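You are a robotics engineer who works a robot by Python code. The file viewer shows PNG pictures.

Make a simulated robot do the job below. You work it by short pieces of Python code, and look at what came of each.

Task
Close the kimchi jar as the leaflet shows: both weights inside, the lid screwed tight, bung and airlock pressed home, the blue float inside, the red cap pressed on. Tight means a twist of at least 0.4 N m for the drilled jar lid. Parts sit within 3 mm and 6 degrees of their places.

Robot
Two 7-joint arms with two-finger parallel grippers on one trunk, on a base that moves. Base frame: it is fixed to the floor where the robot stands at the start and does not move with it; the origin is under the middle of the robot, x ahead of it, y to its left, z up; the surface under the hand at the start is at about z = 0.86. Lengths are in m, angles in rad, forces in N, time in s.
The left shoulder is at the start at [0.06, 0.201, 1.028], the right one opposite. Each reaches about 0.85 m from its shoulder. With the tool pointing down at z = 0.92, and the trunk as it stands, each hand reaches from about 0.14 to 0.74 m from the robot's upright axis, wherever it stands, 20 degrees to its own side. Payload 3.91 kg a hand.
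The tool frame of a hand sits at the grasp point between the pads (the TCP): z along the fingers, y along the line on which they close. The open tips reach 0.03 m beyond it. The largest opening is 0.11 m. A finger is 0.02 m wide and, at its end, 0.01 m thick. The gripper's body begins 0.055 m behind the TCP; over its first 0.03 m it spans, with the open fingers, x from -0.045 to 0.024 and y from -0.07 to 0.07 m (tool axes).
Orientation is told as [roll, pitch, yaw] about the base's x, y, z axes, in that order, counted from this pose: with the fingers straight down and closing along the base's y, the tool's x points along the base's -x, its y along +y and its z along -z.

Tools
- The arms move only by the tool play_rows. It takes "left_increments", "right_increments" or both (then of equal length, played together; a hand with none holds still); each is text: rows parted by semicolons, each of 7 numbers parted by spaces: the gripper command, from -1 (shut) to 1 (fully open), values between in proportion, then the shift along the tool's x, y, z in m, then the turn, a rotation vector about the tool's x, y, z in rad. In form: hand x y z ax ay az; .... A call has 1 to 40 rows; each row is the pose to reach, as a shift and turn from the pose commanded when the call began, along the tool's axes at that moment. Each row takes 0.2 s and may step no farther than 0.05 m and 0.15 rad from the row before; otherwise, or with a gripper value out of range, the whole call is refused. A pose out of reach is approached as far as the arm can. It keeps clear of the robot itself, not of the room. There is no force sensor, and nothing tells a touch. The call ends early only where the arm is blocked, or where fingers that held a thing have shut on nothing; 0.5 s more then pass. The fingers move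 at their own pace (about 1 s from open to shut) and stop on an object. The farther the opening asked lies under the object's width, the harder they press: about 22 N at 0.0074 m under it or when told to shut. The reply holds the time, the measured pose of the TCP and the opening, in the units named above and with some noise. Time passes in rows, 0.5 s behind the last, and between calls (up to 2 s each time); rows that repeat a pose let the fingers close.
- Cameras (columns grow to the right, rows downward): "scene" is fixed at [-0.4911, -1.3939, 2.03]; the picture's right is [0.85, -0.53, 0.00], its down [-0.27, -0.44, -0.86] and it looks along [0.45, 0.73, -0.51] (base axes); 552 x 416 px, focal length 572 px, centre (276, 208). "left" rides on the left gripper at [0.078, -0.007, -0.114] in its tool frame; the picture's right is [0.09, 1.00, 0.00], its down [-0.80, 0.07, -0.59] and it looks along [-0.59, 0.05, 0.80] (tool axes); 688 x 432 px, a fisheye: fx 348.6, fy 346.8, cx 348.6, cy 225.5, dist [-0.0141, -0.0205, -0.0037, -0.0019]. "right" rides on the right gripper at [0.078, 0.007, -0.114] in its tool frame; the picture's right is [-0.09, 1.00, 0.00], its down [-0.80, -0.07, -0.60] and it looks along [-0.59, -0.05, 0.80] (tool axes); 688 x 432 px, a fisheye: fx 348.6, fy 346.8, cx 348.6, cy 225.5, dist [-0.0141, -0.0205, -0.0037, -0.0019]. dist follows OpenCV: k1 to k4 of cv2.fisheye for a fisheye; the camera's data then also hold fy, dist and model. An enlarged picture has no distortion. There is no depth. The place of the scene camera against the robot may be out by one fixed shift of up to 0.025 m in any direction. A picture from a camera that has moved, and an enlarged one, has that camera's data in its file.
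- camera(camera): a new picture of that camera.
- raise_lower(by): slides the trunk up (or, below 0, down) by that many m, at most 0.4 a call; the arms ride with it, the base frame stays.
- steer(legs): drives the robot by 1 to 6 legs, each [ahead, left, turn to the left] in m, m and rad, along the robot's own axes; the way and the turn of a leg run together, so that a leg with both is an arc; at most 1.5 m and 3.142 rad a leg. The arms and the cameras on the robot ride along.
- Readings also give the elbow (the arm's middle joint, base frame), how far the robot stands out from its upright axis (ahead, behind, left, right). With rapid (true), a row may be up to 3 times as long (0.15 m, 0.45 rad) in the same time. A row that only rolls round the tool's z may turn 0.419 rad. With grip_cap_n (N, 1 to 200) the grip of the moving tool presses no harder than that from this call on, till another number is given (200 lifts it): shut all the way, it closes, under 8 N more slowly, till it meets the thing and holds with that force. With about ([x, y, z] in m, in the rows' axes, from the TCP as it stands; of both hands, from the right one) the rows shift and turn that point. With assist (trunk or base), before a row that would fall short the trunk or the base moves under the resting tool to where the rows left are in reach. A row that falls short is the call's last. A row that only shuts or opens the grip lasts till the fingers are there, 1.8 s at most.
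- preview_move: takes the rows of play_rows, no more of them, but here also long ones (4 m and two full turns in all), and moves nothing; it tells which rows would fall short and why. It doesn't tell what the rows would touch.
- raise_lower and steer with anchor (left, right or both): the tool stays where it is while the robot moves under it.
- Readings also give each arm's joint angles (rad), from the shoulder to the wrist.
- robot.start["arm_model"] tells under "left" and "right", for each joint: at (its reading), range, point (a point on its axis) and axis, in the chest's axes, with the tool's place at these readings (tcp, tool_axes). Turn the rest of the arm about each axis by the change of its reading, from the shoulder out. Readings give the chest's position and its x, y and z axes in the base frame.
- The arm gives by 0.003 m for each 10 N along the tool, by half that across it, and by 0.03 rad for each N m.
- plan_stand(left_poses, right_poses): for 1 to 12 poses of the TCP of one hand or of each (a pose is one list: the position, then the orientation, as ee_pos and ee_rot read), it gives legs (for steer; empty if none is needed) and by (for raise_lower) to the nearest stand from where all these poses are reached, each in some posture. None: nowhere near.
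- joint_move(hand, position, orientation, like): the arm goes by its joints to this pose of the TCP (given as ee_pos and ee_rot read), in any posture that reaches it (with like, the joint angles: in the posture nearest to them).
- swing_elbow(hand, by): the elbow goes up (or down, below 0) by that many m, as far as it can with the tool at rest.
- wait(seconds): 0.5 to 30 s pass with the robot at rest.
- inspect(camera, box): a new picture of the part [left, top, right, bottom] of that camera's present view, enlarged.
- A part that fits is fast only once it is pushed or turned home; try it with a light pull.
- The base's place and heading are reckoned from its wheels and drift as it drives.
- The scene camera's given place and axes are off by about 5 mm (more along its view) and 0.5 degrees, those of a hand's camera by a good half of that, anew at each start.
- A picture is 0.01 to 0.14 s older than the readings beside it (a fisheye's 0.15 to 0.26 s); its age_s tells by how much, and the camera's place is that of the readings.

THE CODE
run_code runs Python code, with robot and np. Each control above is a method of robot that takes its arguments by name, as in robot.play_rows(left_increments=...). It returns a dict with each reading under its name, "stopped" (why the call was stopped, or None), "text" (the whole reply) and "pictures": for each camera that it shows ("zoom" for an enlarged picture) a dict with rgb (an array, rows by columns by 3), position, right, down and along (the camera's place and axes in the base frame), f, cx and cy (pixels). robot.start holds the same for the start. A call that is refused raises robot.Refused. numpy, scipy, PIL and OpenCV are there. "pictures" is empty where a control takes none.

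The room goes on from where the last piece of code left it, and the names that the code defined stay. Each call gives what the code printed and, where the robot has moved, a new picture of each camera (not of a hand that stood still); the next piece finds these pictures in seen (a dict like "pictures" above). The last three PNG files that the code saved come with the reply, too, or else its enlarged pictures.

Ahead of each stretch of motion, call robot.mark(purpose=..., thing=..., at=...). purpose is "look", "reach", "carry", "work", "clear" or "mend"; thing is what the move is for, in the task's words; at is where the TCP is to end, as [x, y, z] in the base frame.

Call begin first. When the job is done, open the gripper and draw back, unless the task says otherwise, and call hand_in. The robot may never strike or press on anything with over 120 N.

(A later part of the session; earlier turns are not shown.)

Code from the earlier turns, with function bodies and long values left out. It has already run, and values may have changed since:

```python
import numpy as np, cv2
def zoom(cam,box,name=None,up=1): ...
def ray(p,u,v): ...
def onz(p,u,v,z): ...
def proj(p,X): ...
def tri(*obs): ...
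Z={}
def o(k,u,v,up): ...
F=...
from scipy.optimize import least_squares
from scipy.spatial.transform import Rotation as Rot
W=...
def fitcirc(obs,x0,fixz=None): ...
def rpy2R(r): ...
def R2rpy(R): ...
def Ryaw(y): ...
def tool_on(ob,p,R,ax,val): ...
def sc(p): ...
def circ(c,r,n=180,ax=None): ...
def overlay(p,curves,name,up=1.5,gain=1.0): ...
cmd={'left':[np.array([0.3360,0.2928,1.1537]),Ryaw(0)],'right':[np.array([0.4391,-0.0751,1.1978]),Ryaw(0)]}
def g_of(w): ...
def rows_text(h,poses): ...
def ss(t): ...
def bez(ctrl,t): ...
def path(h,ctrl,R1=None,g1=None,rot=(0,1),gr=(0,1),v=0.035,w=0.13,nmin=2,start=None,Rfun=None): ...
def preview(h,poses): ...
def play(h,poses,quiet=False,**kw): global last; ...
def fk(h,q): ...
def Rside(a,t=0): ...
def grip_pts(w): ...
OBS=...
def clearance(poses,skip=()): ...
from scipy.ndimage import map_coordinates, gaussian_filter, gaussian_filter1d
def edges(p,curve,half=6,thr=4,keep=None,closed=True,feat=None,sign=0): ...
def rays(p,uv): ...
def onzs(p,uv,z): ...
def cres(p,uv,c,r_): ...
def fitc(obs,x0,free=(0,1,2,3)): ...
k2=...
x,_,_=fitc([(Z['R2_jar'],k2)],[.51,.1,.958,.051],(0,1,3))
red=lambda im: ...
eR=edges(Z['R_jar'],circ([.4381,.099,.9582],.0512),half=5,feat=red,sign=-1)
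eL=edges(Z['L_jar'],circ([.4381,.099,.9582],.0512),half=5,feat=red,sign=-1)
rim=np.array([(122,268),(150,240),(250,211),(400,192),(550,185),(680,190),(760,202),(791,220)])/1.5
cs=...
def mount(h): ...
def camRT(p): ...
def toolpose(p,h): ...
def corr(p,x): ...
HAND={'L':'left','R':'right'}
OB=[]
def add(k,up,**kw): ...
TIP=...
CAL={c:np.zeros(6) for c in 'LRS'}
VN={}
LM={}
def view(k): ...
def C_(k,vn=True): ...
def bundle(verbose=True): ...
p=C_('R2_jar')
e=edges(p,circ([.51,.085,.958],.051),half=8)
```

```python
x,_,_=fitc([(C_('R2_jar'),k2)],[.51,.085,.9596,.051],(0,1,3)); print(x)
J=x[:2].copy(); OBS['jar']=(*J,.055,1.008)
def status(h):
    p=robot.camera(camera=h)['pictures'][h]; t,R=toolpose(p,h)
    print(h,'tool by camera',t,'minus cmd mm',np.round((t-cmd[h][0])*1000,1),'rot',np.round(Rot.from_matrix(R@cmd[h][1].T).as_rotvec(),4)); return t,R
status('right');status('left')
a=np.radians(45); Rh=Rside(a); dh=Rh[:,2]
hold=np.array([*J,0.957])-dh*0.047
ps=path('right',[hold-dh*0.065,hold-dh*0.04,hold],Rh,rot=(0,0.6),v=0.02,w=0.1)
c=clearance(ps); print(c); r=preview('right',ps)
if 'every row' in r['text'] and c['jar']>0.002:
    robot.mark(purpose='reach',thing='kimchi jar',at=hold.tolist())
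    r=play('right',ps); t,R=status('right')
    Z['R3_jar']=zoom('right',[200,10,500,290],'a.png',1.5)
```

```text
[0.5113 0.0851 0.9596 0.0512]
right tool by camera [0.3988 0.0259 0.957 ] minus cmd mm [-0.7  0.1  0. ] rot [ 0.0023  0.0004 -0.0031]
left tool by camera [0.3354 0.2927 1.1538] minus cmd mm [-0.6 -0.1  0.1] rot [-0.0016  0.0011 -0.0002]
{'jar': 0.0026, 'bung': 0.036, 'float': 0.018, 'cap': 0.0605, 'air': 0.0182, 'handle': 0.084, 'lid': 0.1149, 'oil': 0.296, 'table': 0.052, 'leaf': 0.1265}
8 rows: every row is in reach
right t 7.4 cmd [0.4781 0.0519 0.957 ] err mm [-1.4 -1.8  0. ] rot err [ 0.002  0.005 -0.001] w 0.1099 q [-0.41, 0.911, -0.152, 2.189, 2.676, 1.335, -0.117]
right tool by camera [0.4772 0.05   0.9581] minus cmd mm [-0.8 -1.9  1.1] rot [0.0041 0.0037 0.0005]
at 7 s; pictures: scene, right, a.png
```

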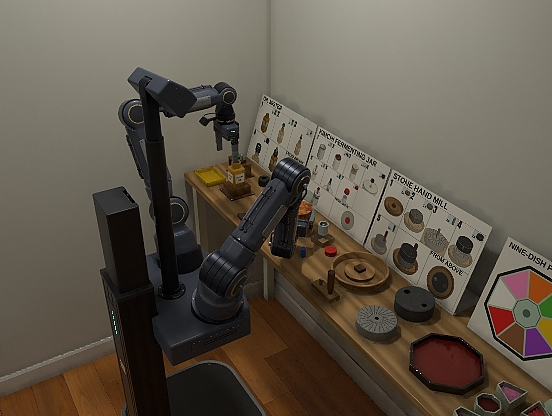

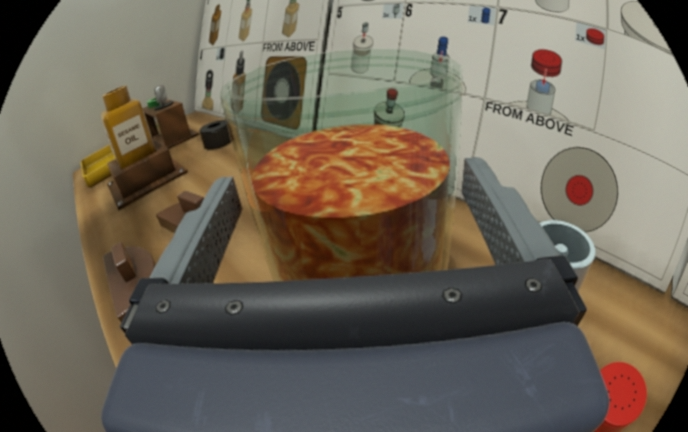

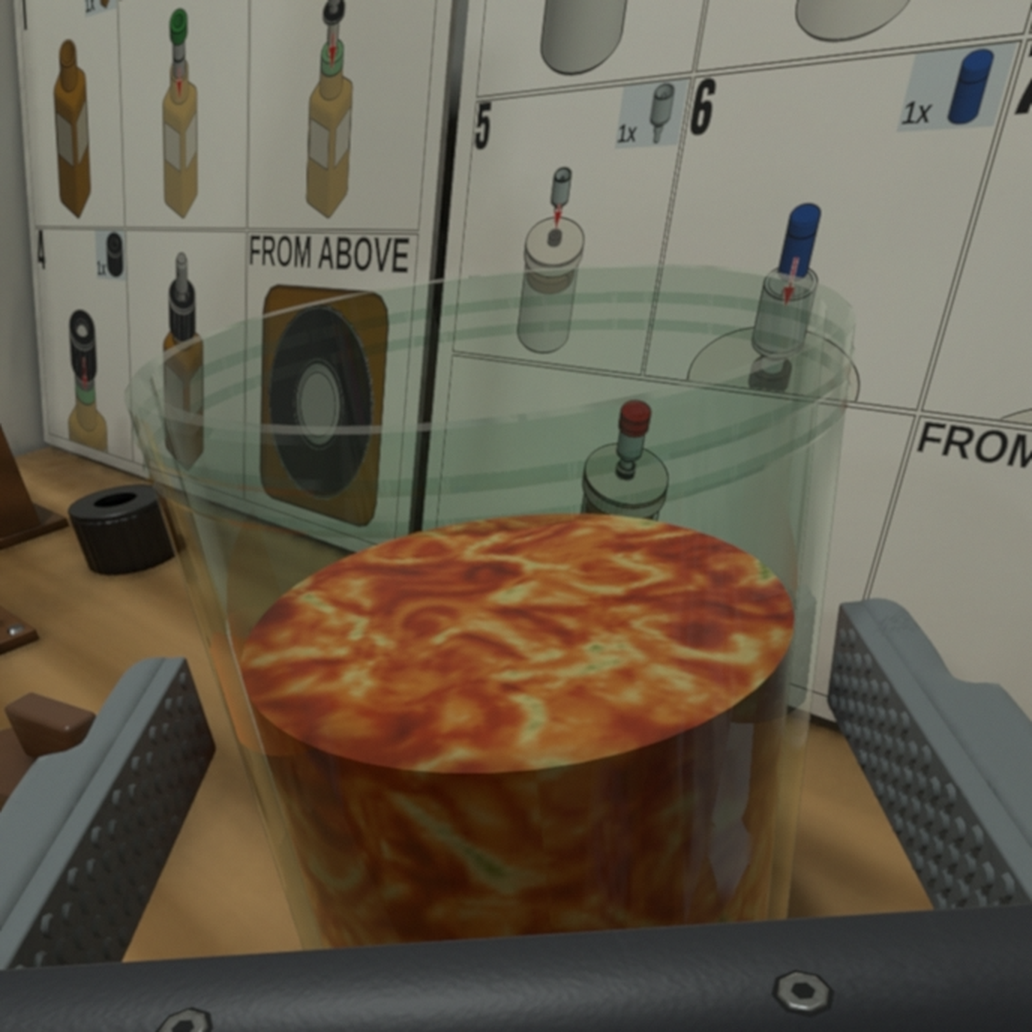

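```python
def kimchi(k,x0=None,free=(0,1,3),half=6,keep=None):
    p=C_(k); x=np.array([*J,.9596,.0512]) if x0 is None else np.array(x0)
    for hf in (half,3):
        e=edges(p,circ(x[:3],x[3]),half=hf,keep=keep); x,m,n=fitc([(p,e)],x,free)
    return x,m,n
x,m,n=kimchi('R3_jar'); print(x,m,n, kimchi('R3_jar',free=(0,1,2)))
loc=R.T@(x[:3]-t); print('jar in tool',loc)
if abs(loc[1])<0.002:
    tgt=cmd['right'][0]+Rh@np.array([0,loc[1],loc[2]-0.044])
    robot.mark(purpose='reach',thing='kimchi jar',at=tgt.tolist())
    g=g_of(0.096)
    r=play('right',[(tgt,Rh,1),(tgt,Rh,1-0.02),(tgt,Rh,g),(tgt,Rh,g)])
    t,R=status('right')
    Z['R4_jar']=zoom('right',[200,10,500,290],'a.png',1.5)
    x,m,n=kimchi('R4_jar'); print(x,m,n,R.T@(x[:3]-t))
```

```text
[0.5137 0.0858 0.9596 0.0522] 0.51 180 (array([0.5115, 0.0835, 0.9611, 0.0512]), 0.51, 180)
jar in tool [0.0015 0.0004 0.0511]
right t 8.7 cmd [0.4834 0.0566 0.957 ] err mm [-2.2 -1.6 -0.1] rot err [-0.002  0.003  0.003] w 0.1081 q [-0.417, 0.915, -0.148, 2.168, 2.681, 1.316, -0.113]
right tool by camera [0.4824 0.0559 0.9579] minus cmd mm [-1.  -0.7  0.9] rot [-0.0007  0.0025  0.0014]
[0.5127 0.0863 0.9596 0.0514] 0.28 180 [0.0018 0.0001 0.0429]
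at 9 s; pictures: scene, right, a.png
```

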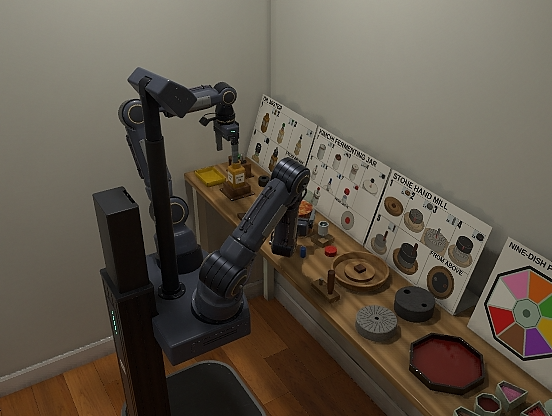

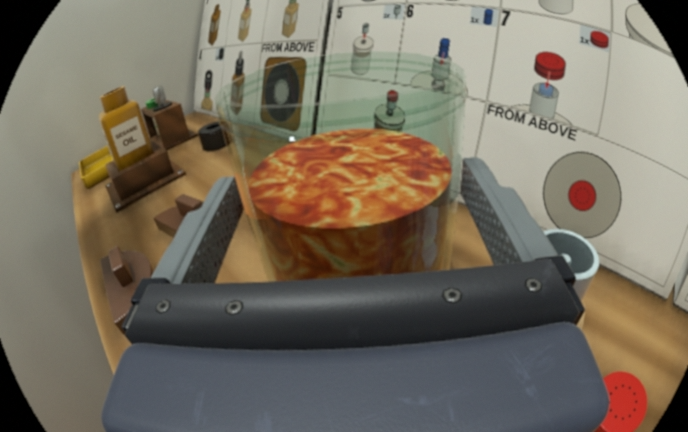

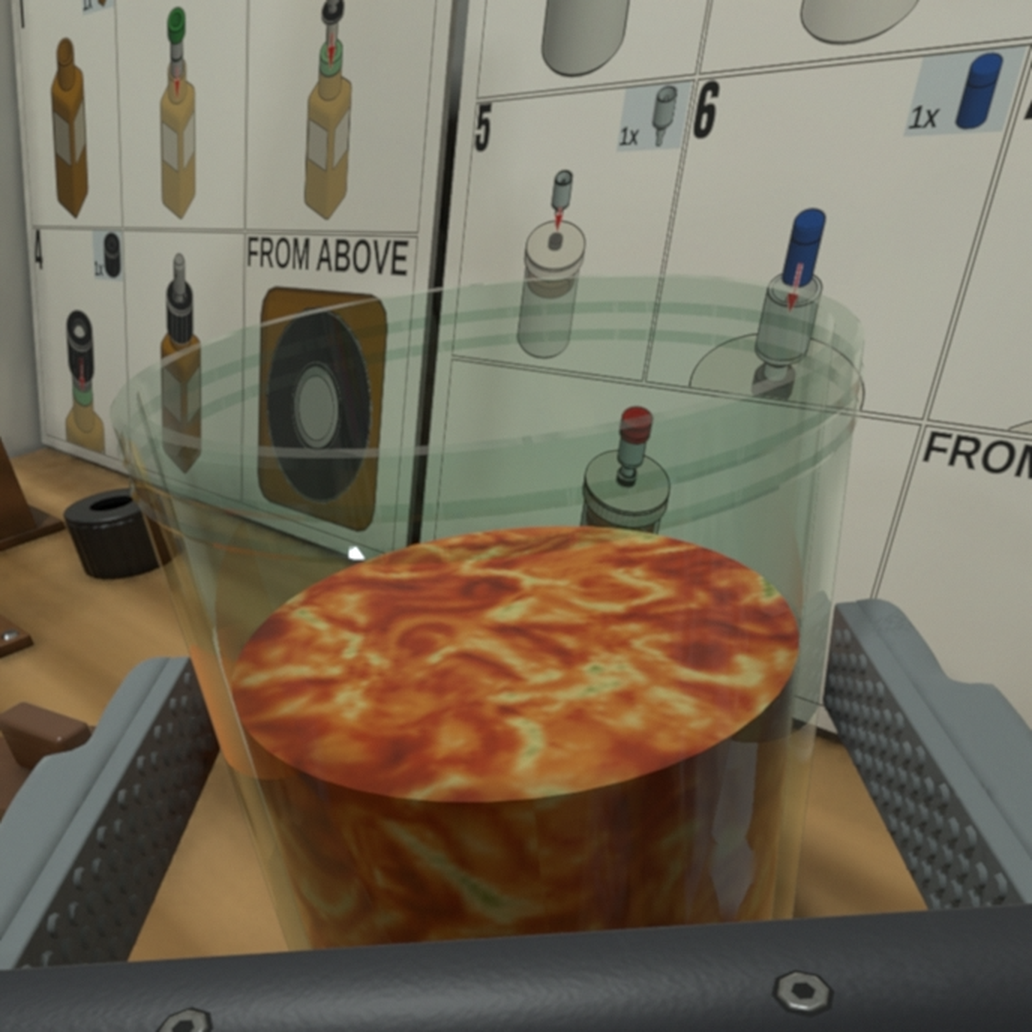

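```python
J=x[:2].copy(); OBS['jar']=(*J,.056,1.008)
K2=np.mean([LM['k2'+c] for c in 'abcd'],0); K1=np.mean([LM['k1'+c] for c in 'abcd'],0)
def edge_yaw(A,B): d=B-A; return np.arctan2(-d[0],d[1])
y2=edge_yaw(LM['w2A'],LM['w2B']); y1=edge_yaw(LM['w1A'],LM['w1B']); print(K1,K2,np.degrees([y1,y2]))
Rg=Ryaw(y2-np.pi/2); pre=np.array([K2[0]+.0005,K2[1],0.955])
ps=path('left',[pre+[-0.02,0,0.15],pre+[0,0,0.07],pre],Rg,g1=g_of(0.036),rot=(0,0.85),gr=(0,.6),v=0.04,w=0.14)
c=clearance(ps); print(c); r=preview('left',ps)
if 'every row' in r['text'] and min(c.values())>0.01:
    robot.mark(purpose='reach',thing='first weight',at=[K2[0],K2[1],0.909])
    r=play('left',ps); t,R=status('left'); print(r['text'])
    Z['L2_w']=zoom('left',[255,30,445,260],'a.png',1.5)
```

```text
[0.383  0.236  0.8951] [0.4682 0.2617 0.8949] [-3.242  13.5284]
{'jar': 0.0801, 'bung': 0.2417, 'float': 0.2797, 'cap': 0.3256, 'air': 0.2446, 'handle': 0.4789, 'lid': 0.0564, 'oil': 0.0492, 'table': 0.065, 'leaf': 0.1402}
14 rows: every row is in reach
left t 12.5 cmd [0.4687 0.2617 0.955 ] err mm [-2.1 -1.1  0.6] rot err [-0.004 -0.002 -0.001] w 0.0364 q [0.134, 0.424, 0.143, 1.695, -0.468, 1.07, -1.105]
left tool by camera [0.4667 0.2598 0.9562] minus cmd mm [-2.  -1.9  1.2] rot [-0.0047 -0.0008 -0.0002]
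clock: 12.5
left_ee_pos: [0.4666, 0.2606, 0.9556]
left_ee_rot: [0.001, -0.004, -1.336]
left_gripper_width: 0.0364
left_joint angles: [0.134, 0.424, 0.143, 1.695, -0.468, 1.07, -1.105]
left_elbow: [0.1978, 0.3264, 1.3099]
right_ee_pos: [0.481, 0.0548, 0.9569]
right_ee_rot: [-0.046, 1.566, -2.402]
right_gripper_width: 0.1078
right_joint angles: [-0.417, 0.913, -0.148, 2.171, 2.683, 1.318, -0.117]
right_elbow: [0.3058, -0.1694, 1.2598]
left joints allow a turn about the tool's z of: [2.094, -5.236]
trunk travel left (down, up): [-0.472, 0.118]
robot x, y, heading: [-0.0033, -0.0016, -0.0]
stands out: [0.548, 0.287, 0.393, 0.293]
chest position: [0.0015, 0.0011, 1.0281]
chest axes: [[1.0, 0.0, -0.0017], [0.0, 1.0, -0.0005], [0.0017, 0.0005, 1.0]]
at 13 s; pictures: scene, right, left, a.png
```

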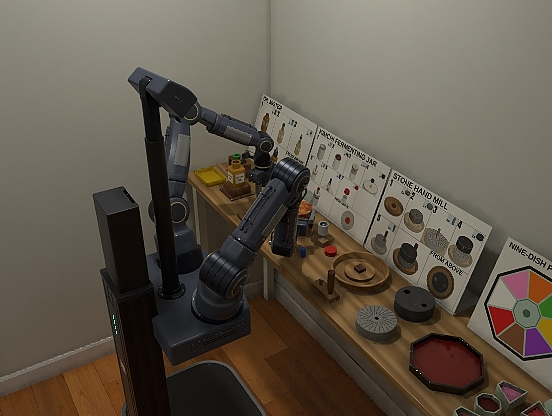

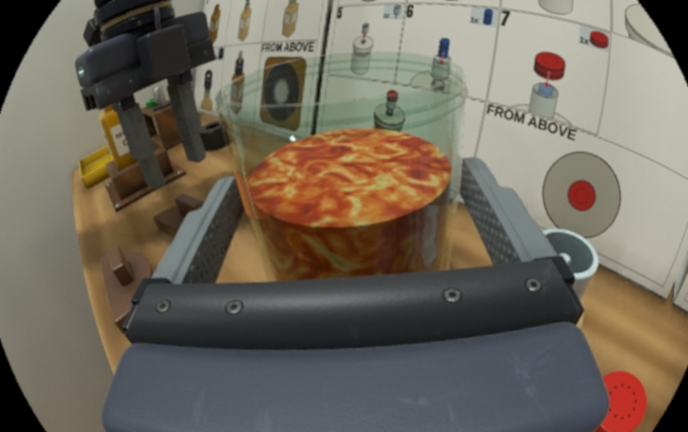

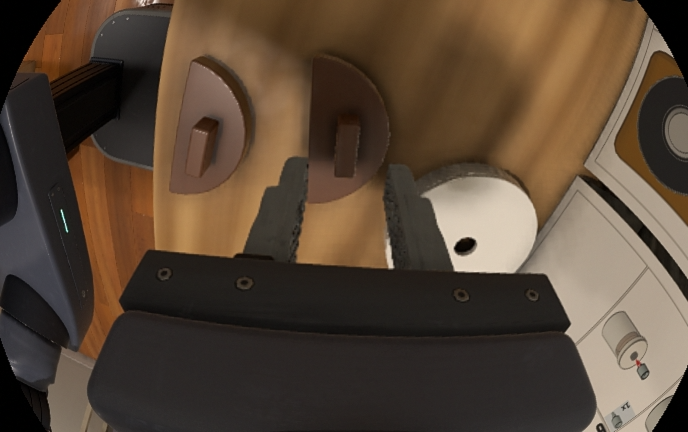

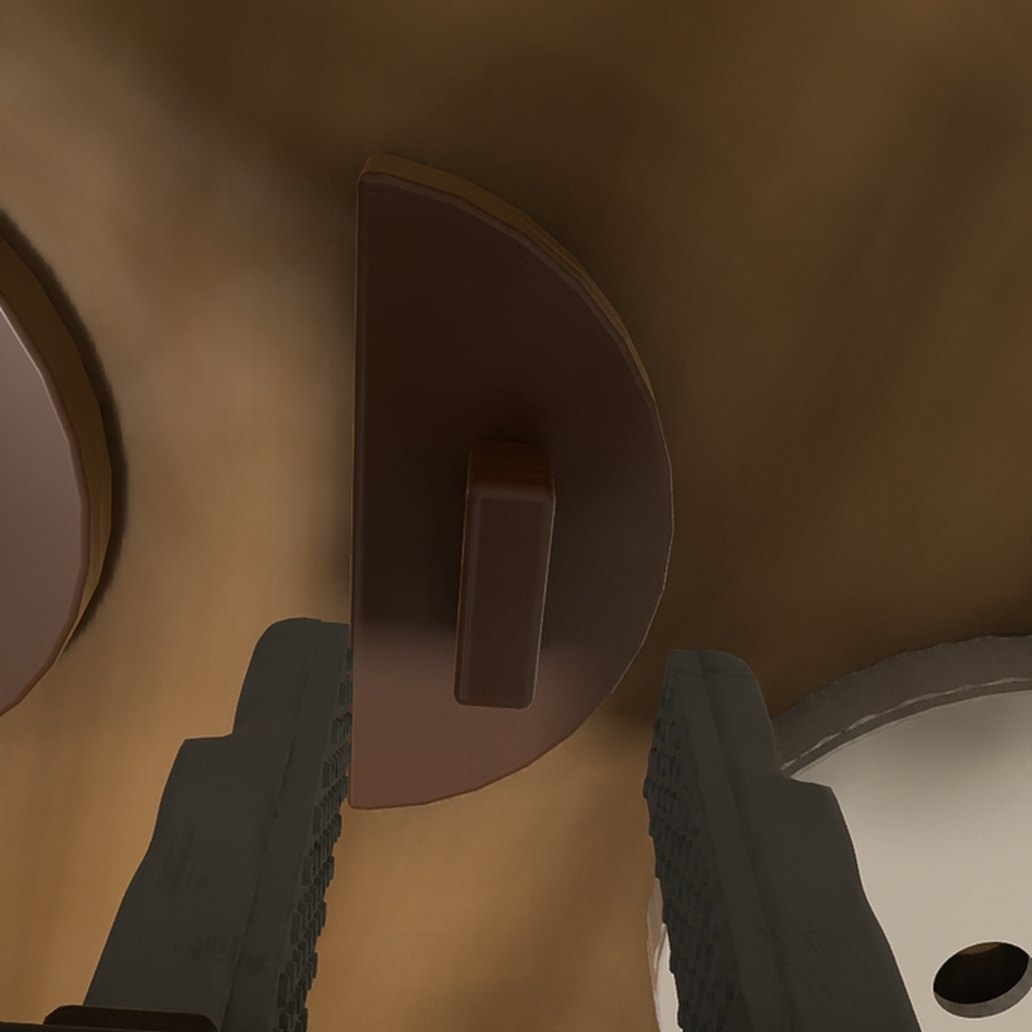

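```python
Z['L2_w1']=zoom('left',[140,45,280,205],'a.png',1.5)
Z['L2_lid']=zoom('left',[380,145,550,285],'b.png',1.5)
add('L2_w',1.5,w2B=(364,177),w2A=(352,805),k2b=(470,492),k2c=(551,495),k2a=(458,701),k2d=(532,705),lidhole=(983,981))
bundle(False)
p=C_('L2_w')
arc=np.array([(375,172),(450,196),(520,236),(580,283),(625,345),(655,405),(671,470),(674,530),(665,590),(645,643),(612,694),(572,736),(528,767),(475,790),(420,804),(365,809)])/1.5
xw,m,n=fitc([(p,arc)],[.447,.256,.875,.05],(0,1,3)); print(xw,m,'tool',R.T@(xw[:3]-t))
for uv in [(359,185),(355,450),(349,800)]: print('flat',R.T@(onz(p,uv[0]/1.5,uv[1]/1.5,.875)-t))
for uv in [(466,495),(555,497),(455,695),(535,700),(495,707),(510,490)]: print('knob',R.T@(onz(p,uv[0]/1.5,uv[1]/1.5,.8945)-t))
```

```text
L [ 0.5  0.1 -3.7 -1.1  0.9  2.3] sd [0.4 0.6 0.9 2.2 1.8 1.4]
R [ 0.1 -2.4 -3.1 -1.7 -2.5  3.8] sd [0.3 0.5 0.8 1.9 1.3 1.4]
S [-9.4 -1.9  7.8 -2.3  0.8 -2.9] sd [6.7 6.6 6.7 3.1 3.2 3.8]
tip [0.0094 0.001  0.0299]
L [-0.3  0.1  0.2 -0.1 -0.2 -0.1]
L2 [ 0.4 -0.3 -0.2  0.3  0.3  0.2]
R [ 0.2 -0.1  0.2 -0.   0.4  0.3]
R2 [-0.3  0.1 -1.1 -0.1 -0.6 -0.3]
[0.444  0.2538 0.875  0.0496] 0.27 tool [-0.0001 -0.0234  0.0812]
flat [ 0.0481 -0.0227  0.081 ]
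flat [ 0.0131 -0.0226  0.0811]
flat [-0.0481 -0.0226  0.0814]
knob [ 0.015  -0.006   0.0616]
knob [0.0157 0.006  0.0616]
knob [-0.0155 -0.0056  0.0617]
knob [-0.0153  0.0063  0.0617]
knob [-0.017   0.0005  0.0618]
knob [ 0.0162 -0.0001  0.0616]
at 13 s; pictures: a.png, b.png
```

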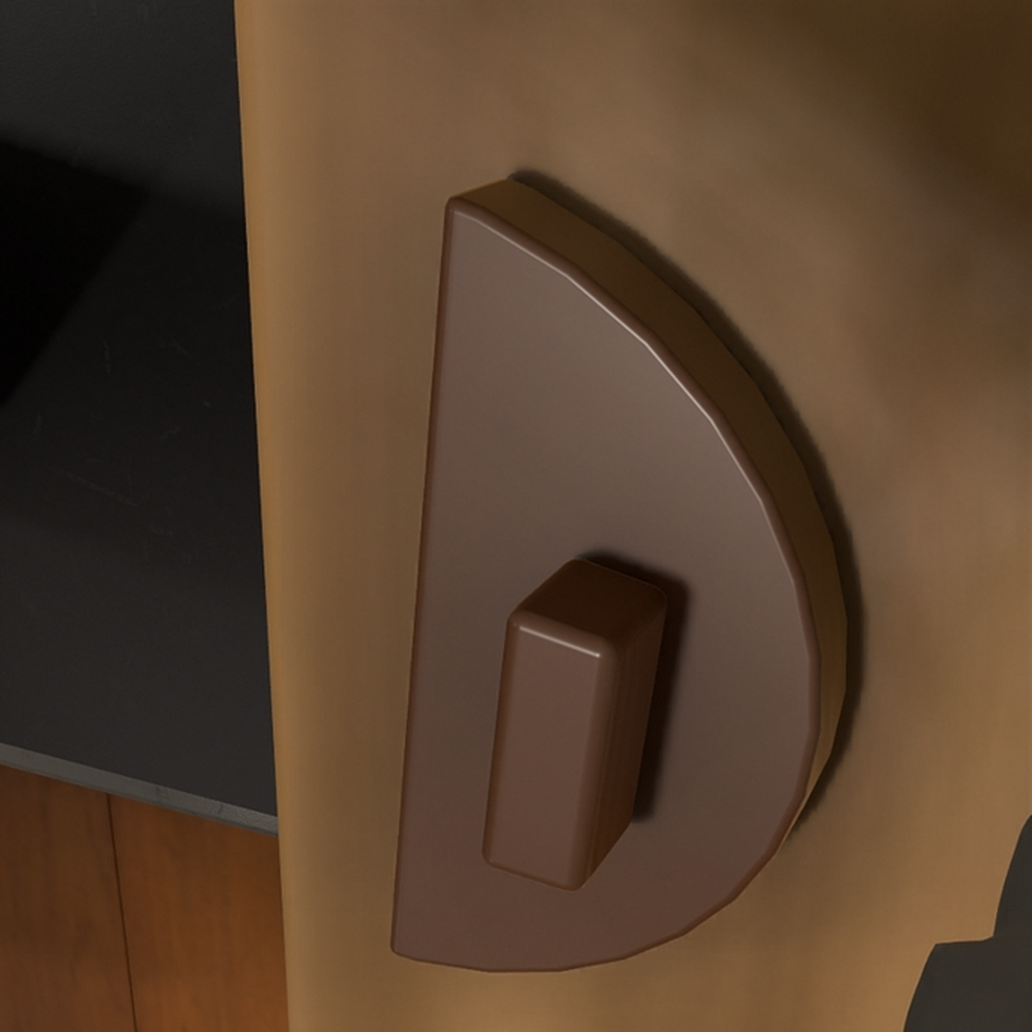

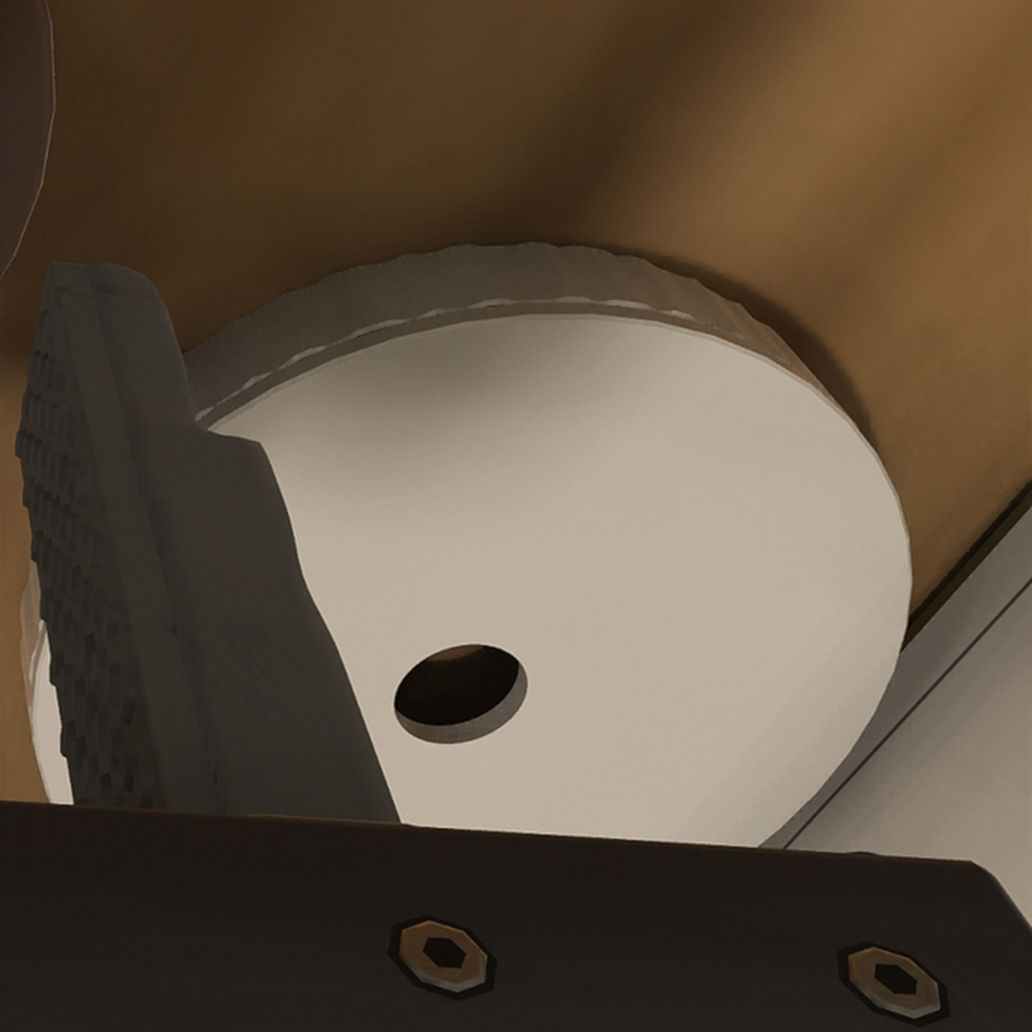

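```python
def hold_rows(h,g,n): return [(cmd[h][0],cmd[h][1],g)]*n
kp=t+R@np.array([-0.0002,0.0001,0.0616])
tgt=np.array([kp[0]+0.0013,kp[1]+0.0011,0.9085])
robot.mark(purpose='reach',thing='first weight',at=tgt.tolist())
ps=path('left',[tgt],g1=g_of(0.026),v=0.02); ps+=[(tgt,Rg,-1)]*2
r=play('left',ps); tg,Rgr=status('left')
Z['L3_w']=zoom('left',[255,30,445,280])
if 0.008<r['left_gripper_width']<0.014:
    Rp=Ryaw(np.radians(45)); hov=np.array([*J,1.066])+Rp[:,1]*0.0237
    ps=path('left',[tgt+[0,0,0.12],tgt+[0,0,0.2],hov+[0,0.02,0.07],hov+[0,0,0.035],hov],Rp,rot=(0.08,0.9),v=0.035,w=0.14)
    for p_,R_,g_ in ps: print(np.round(p_,3),round(float(np.linalg.norm(p_[:2]-J)),3),end='; ')
    r=preview('left',ps)
    if 'every row' in r['text']:
        robot.mark(purpose='carry',thing='first weight',at=[hov[0],hov[1],1.008])
        r=play('left',ps); t,R=status('left')
        Z['L4_w']=zoom('left',[195,25,445,280],'a.png',1.5)
        Z['R5_jar']=zoom('right',[200,0,500,260],'b.png',1.5)
```

```text
left t 14.8 cmd [0.4682 0.2605 0.9085] err mm [-1.7 -0.1  1.8] rot err [ 0.    -0.001 -0.001] w 0.0115 q [0.148, 0.501, 0.115, 1.744, -0.506, 0.946, -1.073]
left tool by camera [0.4662 0.2593 0.9104] minus cmd mm [-2.1 -1.2  1.9] rot [-0.0002  0.0015  0.0011]
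[0.468 0.26  0.92 ] 0.18; [0.468 0.26  0.942] 0.18; [0.469 0.258 0.975] 0.178; [0.47  0.253 1.008] 0.172; [0.471 0.246 1.032] 0.165; [0.473 0.238 1.049] 0.157; [0.474 0.229 1.062] 0.148; [0.476 0.22  1.072] 0.139; [0.478 0.211 1.081] 0.13; [0.48  0.202 1.088] 0.12; [0.481 0.192 1.094] 0.111; [0.483 0.183 1.098] 0.101; [0.485 0.173 1.102] 0.091; [0.487 0.163 1.104] 0.081; [0.488 0.153 1.105] 0.071; [0.49  0.142 1.105] 0.06; [0.492 0.132 1.104] 0.05; [0.494 0.121 1.1  ] 0.04; [0.495 0.111 1.092] 0.03; [0.496 0.104 1.075] 0.024; [0.496 0.103 1.066] 0.024; 21 rows: every row is in reach
left t 19.5 cmd [0.4959 0.103  1.066 ] err mm [-0.3 -1.   1.2] rot err [-0.004  0.004 -0.001] w 0.0115 q [-0.447, 0.532, -0.091, 1.351, -0.281, 1.398, 1.216]
left tool by camera [0.4953 0.1014 1.0663] minus cmd mm [-0.7 -1.6  0.3] rot [-0.0025  0.0036 -0.0008]
at 19 s; pictures: scene, left, a.png, b.png
```

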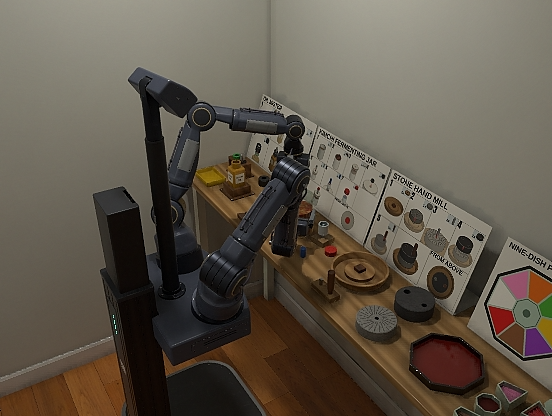

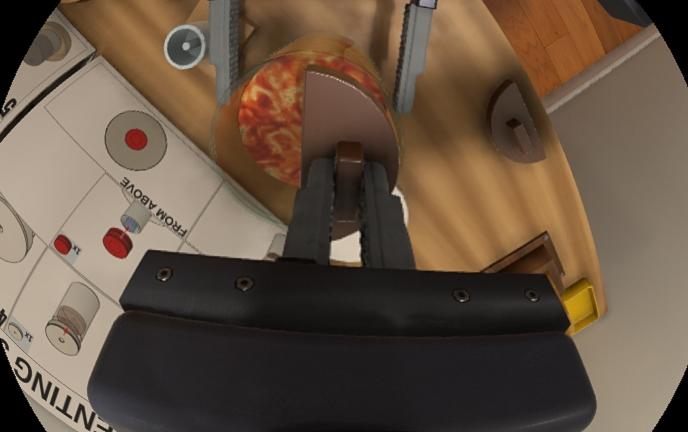

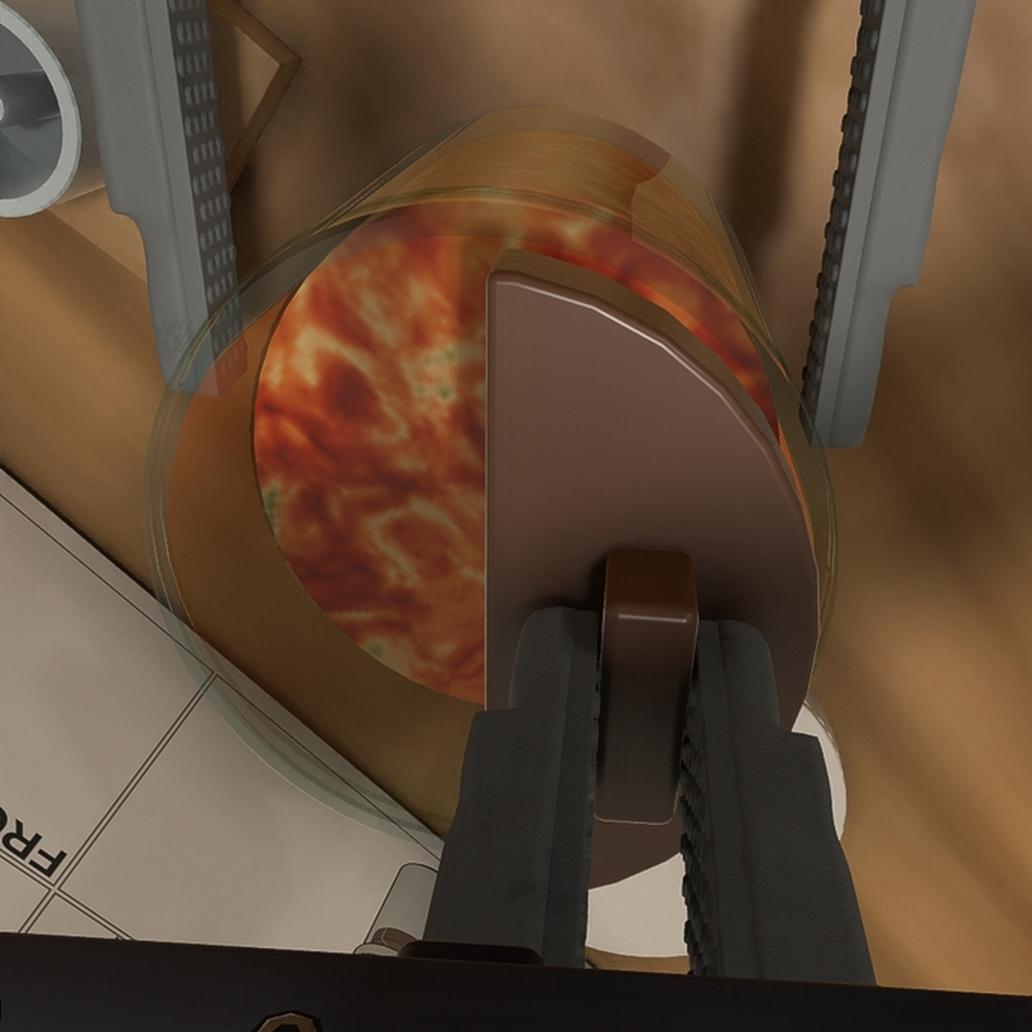

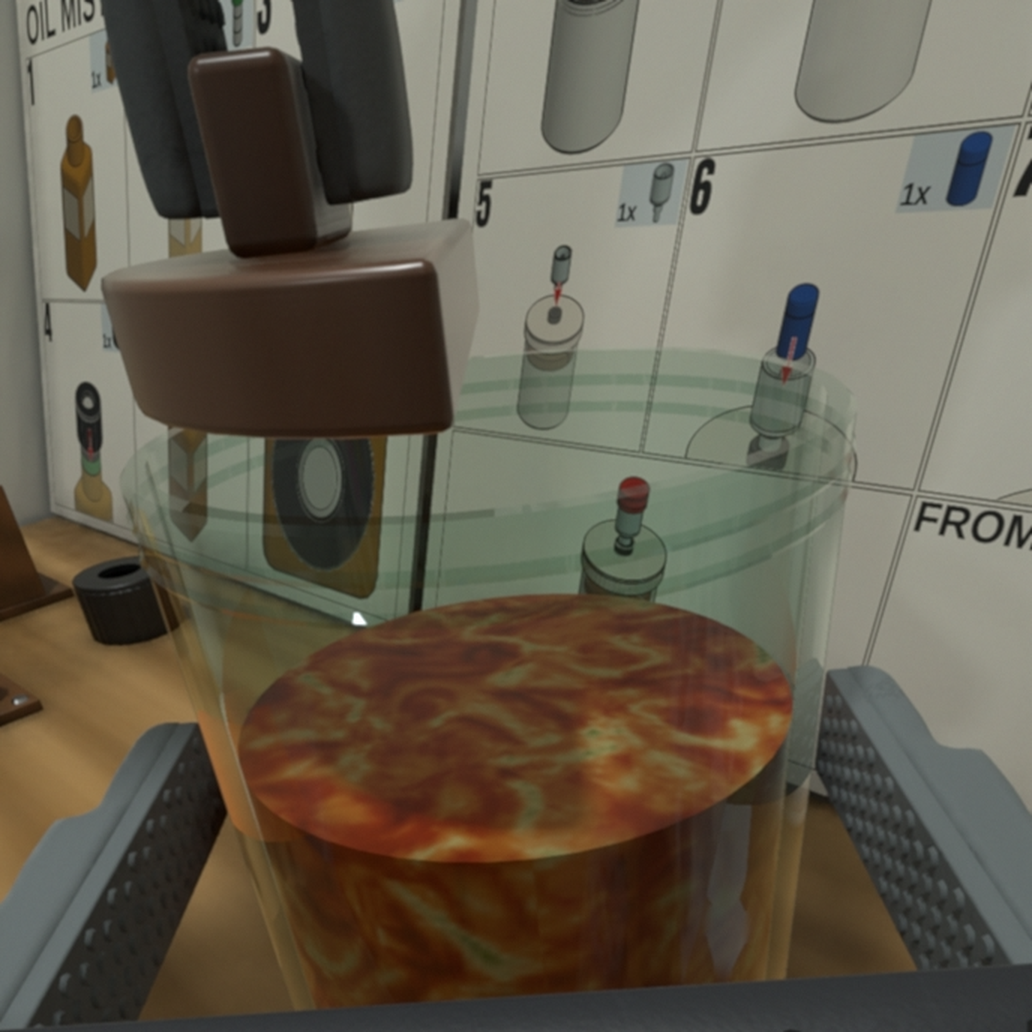

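```python
Z['L4_leaf']=zoom('left',[60,90,240,260],'a.png',1.5)
Z['L4_air']=zoom('left',[150,10,230,90],'b.png',1)
Z['L4_w1']=zoom('left',[470,70,570,170])
Z['R5_leaf']=zoom('right',[440,30,640,240]); Z['R5_leaf2']=zoom('right',[180,0,340,140]); Z['R5_cap']=zoom('right',[580,355,660,431])
Z['S3_leaf']=zoom('scene',[300,140,400,240])
X1,e1=tri((C_('R2_jar'),884/1.5,374/1.5),(C_('R5_jar'),914/1.5,492/1.5),(C_('L4_w'),55/1.5,890/1.5))
X2,e2=tri((C_('R2_jar'),729/1.5,683/1.5),(C_('L4_w'),214/1.5,675/1.5)); print(X1,e1,X2,e2)
up_=(X1-X2); up_[1]=0; up_/=np.linalg.norm(up_); print(np.degrees(np.arctan2(up_[0],up_[2])))
RES=0.0003
def leaf3(c,r_): return np.array([X2[0],0,X2[2]])+np.multiply.outer(0.62-c*RES,[0,1,0])+np.multiply.outer(0.30-r_*RES,up_)
cc,rr=np.meshgrid(np.arange(2900),np.arange(1050)); GR=leaf3(cc.ravel(),rr.ravel())
def rect(p):
    uv=proj(p,GR).reshape(1050,2900,2).astype(np.float32)-.5
    g=cv2.cvtColor(p['rgb'],cv2.COLOR_RGB2GRAY).astype(np.float32)
    im=cv2.remap(g,uv[...,0],uv[...,1],cv2.INTER_LINEAR,borderValue=-1e4)
    im[((GR-p['position'])@p['along']).reshape(1050,2900)<0.02]=-1e4
    return im
TPL={}
def make_tpl(k,n=25):
    im=rect(C_(k)); ok=cv2.erode((im>=0).astype(np.uint8),np.ones((75,75),np.uint8)); ok[:50]=0;ok[-50:]=0;ok[:,:50]=0;ok[:,-50:]=0
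    pts=cv2.goodFeaturesToTrack(gaussian_filter(np.maximum(im,0),2),n,0.01,60,mask=ok,blockSize=21)
    for c,r_ in pts[:,0].astype(int):
        if all(np.hypot(c-c2,r_-r2)>60 for c2,r2,_ in TPL.values()): TPL['lf%d'%len(TPL)]=(c,r_,im[r_-28:r_+29,c-28:c+29].copy())
def match(k,thr=0.86):
    p=C_(k); im=rect(p); n=0; OB[:]=[x for x in OB if not(x[0]==k and x[1][:2]=='lf')]
    for name,(c,r_,tp) in TPL.items():
        s=im[r_-46:r_+47,c-46:c+47]
        if s.min()<0: continue
        m=cv2.matchTemplate(gaussian_filter(s,1.5),gaussian_filter(tp,1.5),cv2.TM_CCOEFF_NORMED); i,j=np.unravel_index(m.argmax(),m.shape)
        if m.max()<thr or min(i,j)==0 or max(i,j)==36: continue
        dj=.5*(m[i,j-1]-m[i,j+1])/(m[i,j-1]-2*m[i,j]+m[i,j+1]); di=.5*(m[i-1,j]-m[i+1,j])/(m[i-1,j]-2*m[i,j]+m[i+1,j])
        u,v=proj(p,leaf3(c+j-18+dj,r_+i-18+di))[0]; OB.append((k,name,u,v)); n+=1
    return n
make_tpl('L4_leaf',16); make_tpl('R5_leaf2',12); make_tpl('R2_jar',16)
for k in ['L4_leaf','R5_leaf','R5_leaf2','R2_jar','R2_air','R_jar','S3_leaf','R5_jar']: print(k,match(k))
bundle()
```

```text
[0.6763 0.0857 0.9557] [0.0005, 0.0006, 0.0002] [0.6509 0.0857 0.8726] [0.0004, 0.0004]
17.01423445532663
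L4_leaf 14
R5_leaf 12
R5_leaf2 11
R2_jar 13
R2_air 0
R_jar 0
S3_leaf 16
R5_jar 18
L2_w {'w2B': 0.1, 'w2A': 0.1, 'k2b': 0.4, 'k2c': 0.1, 'k2a': 0.1, 'k2d': 0.3, 'lidhole': 0.0}
L4_leaf {'lf0': 0.1, 'lf1': 0.1, 'lf2': 0.1, 'lf3': 0.2, 'lf4': 0.1, 'lf5': 0.0, 'lf9': 0.0, 'lf11': 0.1, 'lf12': 0.0, 'lf13': 0.1}
L_f2 {'scr3': 0.0}
L_small {'bung': 0.1, 'float': 0.1, 'cap': 0.3, 'airtop': 0.1, 'airpin': 0.1}
L_w {'w1A': 0.0, 'w1B': 0.0, 'k1a': 0.2, 'k1b': 0.1, 'k1c': 0.4, 'k1d': 0.0, 'w2A': 0.1, 'w2B': 0.3, 'k2a': 0.2, 'k2b': 1.0, 'k2c': 0.2, 'k2d': 0.7, 'lidhole': 0.1}
R2_air {'cap': 0.3, 'airpin': 0.2}
R2_jar {'lf0': 0.2, 'lf27': 0.2, 'lf32': 0.1, 'lf33': 0.1, 'lf34': 0.0, 'lf39': 0.1}
R2_w {'w2A': 0.2, 'w2B': 0.1, 'k2a': 0.1, 'k2b': 0.2, 'k2c': 0.1, 'k2d': 0.3, 'k1a': 0.3, 'k1d': 0.1, 'k1b': 0.2, 'k1c': 0.0, 'scr1': 0.0, 'scr3': 0.0}
R5_jar {'lf0': 0.2, 'lf27': 0.1, 'lf28': 0.1, 'lf32': 0.1, 'lf33': 0.0, 'lf34': 0.1, 'lf39': 0.2}
R5_leaf {'lf0': 0.1, 'lf1': 0.1, 'lf2': 0.1, 'lf3': 0.2, 'lf4': 0.1, 'lf5': 0.0, 'lf7': 0.0, 'lf9': 0.0, 'lf11': 0.1, 'lf12': 0.1, 'lf13': 0.1, 'lf33': 0.1}
R5_leaf2 {'lf27': 0.1}
R_jar {'w1A': 0.1, 'w1B': 0.1, 'k1a': 1.3, 'k1b': 0.5, 'k1c': 0.9, 'k1d': 0.3, 'w2A': 0.4, 'w2B': 0.2, 'k2a': 0.3, 'k2b': 0.1, 'k2c': 0.4, 'k2d': 0.3, 'lidhole': 0.2, 'scr1': 0.0}
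R_small {'bung': 0.1, 'float': 0.1, 'cap': 0.2, 'airtop': 0.1, 'airpin': 0.2}
S3_leaf {'lf0': 0.1, 'lf1': 0.2, 'lf2': 0.2, 'lf3': 0.1, 'lf4': 0.1, 'lf5': 0.1, 'lf7': 0.1, 'lf9': 0.2, 'lf11': 0.3, 'lf12': 0.2, 'lf13': 0.1, 'lf28': 0.2, 'lf32': 0.1, 'lf33': 0.2, 'lf34': 0.2, 'lf39': 0.0}
S_jar {'lidhole': 0.1}
S_small {'bung': 0.1, 'float': 0.1, 'cap': 0.1, 'airtop': 0.1, 'airpin': 0.0}
tip L_f1 [-0.   0.1]
tip L_f1 [-0.1 -0.1]
tip L_f2 [ 0.  -0.1]
tip L_f2 [0.  0.2]
tip R2_w [0.1 0. ]
tip R2_w [ 0.1 -0.3]
tip R2_jar [-0.3 -0. ]
tip R2_jar [0.  0.3]
L [ 0.4  0.  -4.1 -1.9  1.4  2.3] sd [0.3 0.5 0.8 2.1 1.7 1.4]
R [ 0.1 -2.4 -3.5 -2.5 -2.8  3.6] sd [0.3 0.5 0.8 1.8 1.2 1.4]
S [-12.4  -2.7   6.1  -2.6   2.3  -3.3] sd [5.4 5.6 5.9 2.7 2.6 2.7]
tip [0.0094 0.0011 0.0298]
L [-0.3  0.   0.2 -0.  -0.3 -0.3]
L2 [ 0.5 -0.3 -0.1  0.3  0.4  0.2]
L4 [ 0.1 -0.  -0.  -0.1  0.2  0.2]
R [ 0.2 -0.   0.2 -0.1  0.3  0.3]
R2 [-0.2 -0.1 -0.9  0.1 -0.3 -0.3]
R5 [-0.   0.2 -0.  -0.2 -0.2 -0. ]
at 19 s; pictures: a.png, b.png
```

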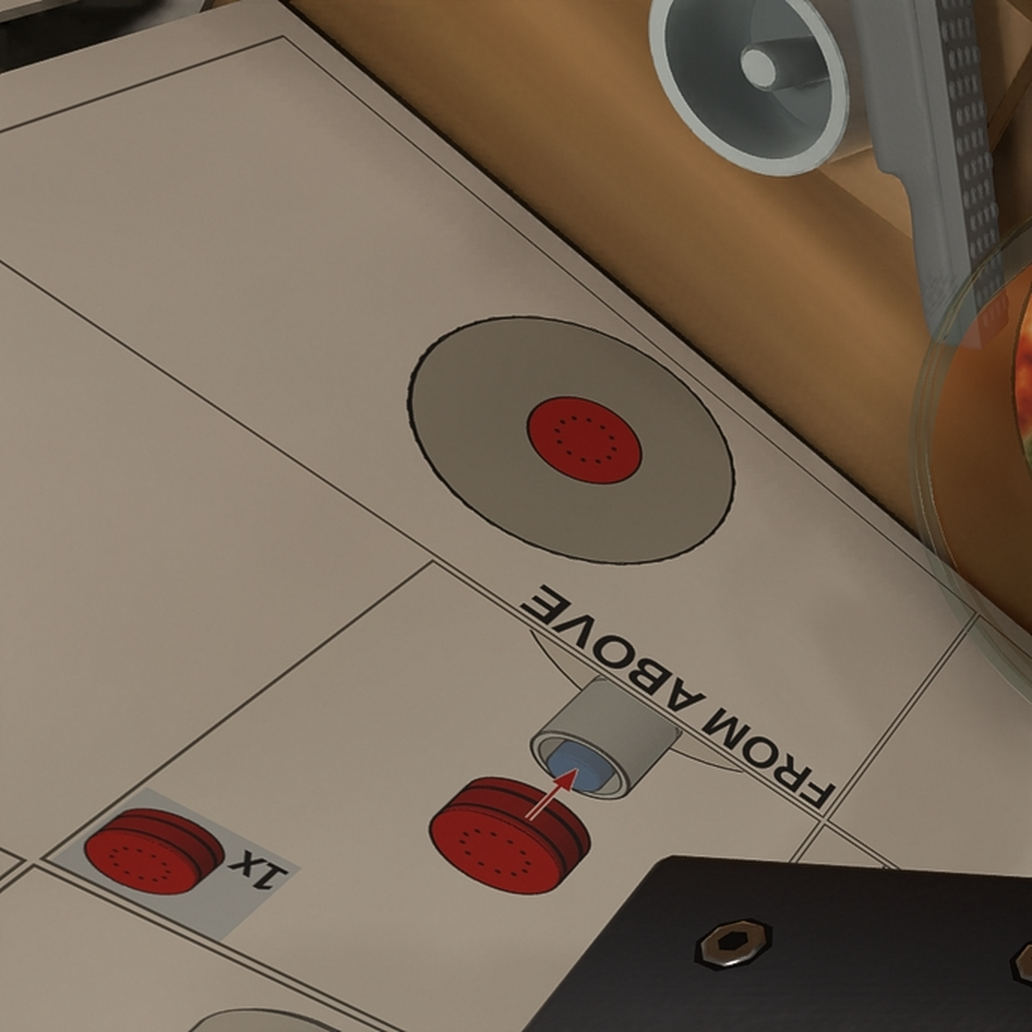

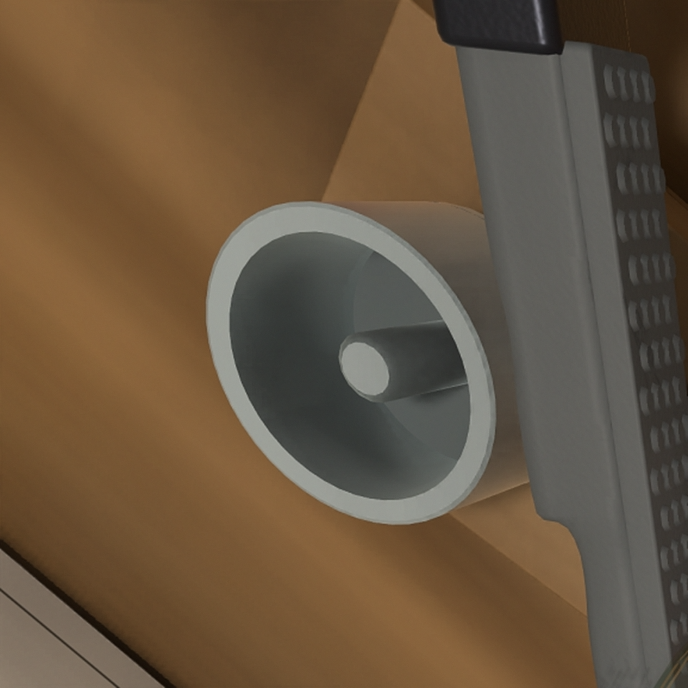

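```python
import inspect as _i
add('L4_air',1,airpin=(365,368))
add('L2_w1',1.5,w1B=(452,205),w1A=(394,950),k1b=(513,620),k1c=(607,652),k1a=(487,861),k1d=(576,887))
TIP[:]=[(k,sx,sy,w+0.0024,u,v) for k,sx,sy,w,u,v in TIP]
bundle(False)
pl,pr=C_('L4_w'),C_('R5_jar')
eL4=edges(pl,circ([*J,.9596],.0512),half=6,keep=lambda X,uv:(uv[0]*1.5<475 and uv[1]*1.5>480))
eR5=edges(pr,circ([*J,.9596],.0512),half=6)
kl=np.array([(256,440),(262,370),(290,302),(330,255),(400,212),(470,198),(540,202),(620,228),(700,285),(750,352),(776,420)])/1.5
print('both',fitc([(pl,np.vstack([eL4]+[kl]*6)),(pr,eR5)],[*J,.9596,.0512]))
xk=fitc([(pl,np.vstack([eL4]+[kl]*6)),(pr,eR5)],[*J,.9596,.0512])[0]
print('L',fitc([(pl,np.vstack([eL4]+[kl]*6))],xk,(0,1,3)),'R',fitc([(pr,eR5)],xk,(0,1,3)))
def wcurve(c,Rw,s,dz=0):
    a=np.linspace(0.02,np.pi-.02,60); A=np.stack([.0496*np.cos(a),s*.0496*np.sin(a),0*a+dz],1)
    B=np.stack([np.linspace(-.049,.049,30),np.full(30,s*.0008),np.full(30,dz)],1)
    return c+np.vstack([A,B])@Rw.T
wl=Rgr.T@(xw[:3]-tg); print('weight centre in tool',wl); wl[1]=-0.0235
wc=t+R@wl; print('weight centre',wc,'offset',wc[:2]-xk[:2])
cs=[circ([*xk[:2],1.0085],.0555,120),circ([*xk[:2],1.0085],.052,120),circ(xk[:3],xk[3],120),wcurve(wc,R,1),wcurve(wc,R,1,.015)]
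overlay(pl,cs,'a.png',gain=1.3);overlay(pr,cs,'b.png',gain=1.3)
print({k:LM[k] for k in ['lidhole','w1A','w1B','w2A','w2B','airpin','cap','bung','float']})
```

```text
L [ 0.3 -0.2 -5.1 -2.4  1.9  2.2] sd [0.3 0.5 0.7 1.9 1.6 1.4]
R [ 0.2 -2.7 -4.4 -3.7 -3.1  3.7] sd [0.3 0.4 0.7 1.7 1.2 1.3]
S [-10.3  -2.8   6.5  -2.5   1.4  -2.9] sd [5.2 5.6 5.7 2.6 2.5 2.7]
tip [0.0095 0.0003 0.0303]
L [-0.3  0.1  0.2 -0.2 -0.1 -0.6]
L2 [ 0.6 -0.3 -0.   0.3  0.6  0.2]
L4 [ 0.4 -0.2 -0.2  0.1  0.2  0.5]
R [ 0.1  0.1  0.1 -0.4  0.3 -0.1]
R2 [-0.2 -0.2 -0.6  0.3 -0.3 -0.1]
R5 [ 0.   0.3 -0.  -0.3 -0.2  0.1]
both (array([0.5114, 0.0848, 0.9611, 0.0512]), 0.3, 285)
L (array([0.5122, 0.0843, 0.9611, 0.0504]), 0.62, 105) R (array([0.5114, 0.0848, 0.9611, 0.0513]), 0.22, 180)
weight centre in tool [-0.0001 -0.0227  0.0354]
weight centre [0.5118 0.0848 1.0308] offset [0.0005 0.    ]
{'lidhole': array([0.5782, 0.2101, 0.8815]), 'w1A': array([0.3566, 0.1871, 0.8766]), 'w1B': array([0.3626, 0.2848, 0.877 ]), 'w2A': array([0.457 , 0.2079, 0.8771]), 'w2B': array([0.434 , 0.3029, 0.8767]), 'airpin': array([ 0.5454, -0.0241,  0.9338]), 'cap': array([ 0.526 , -0.0985,  0.8806]), 'bung': array([ 0.3809, -0.0123,  0.8784]), 'float': array([ 0.4344, -0.0614,  0.8966])}
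at 19 s; pictures: a.png, b.png
```

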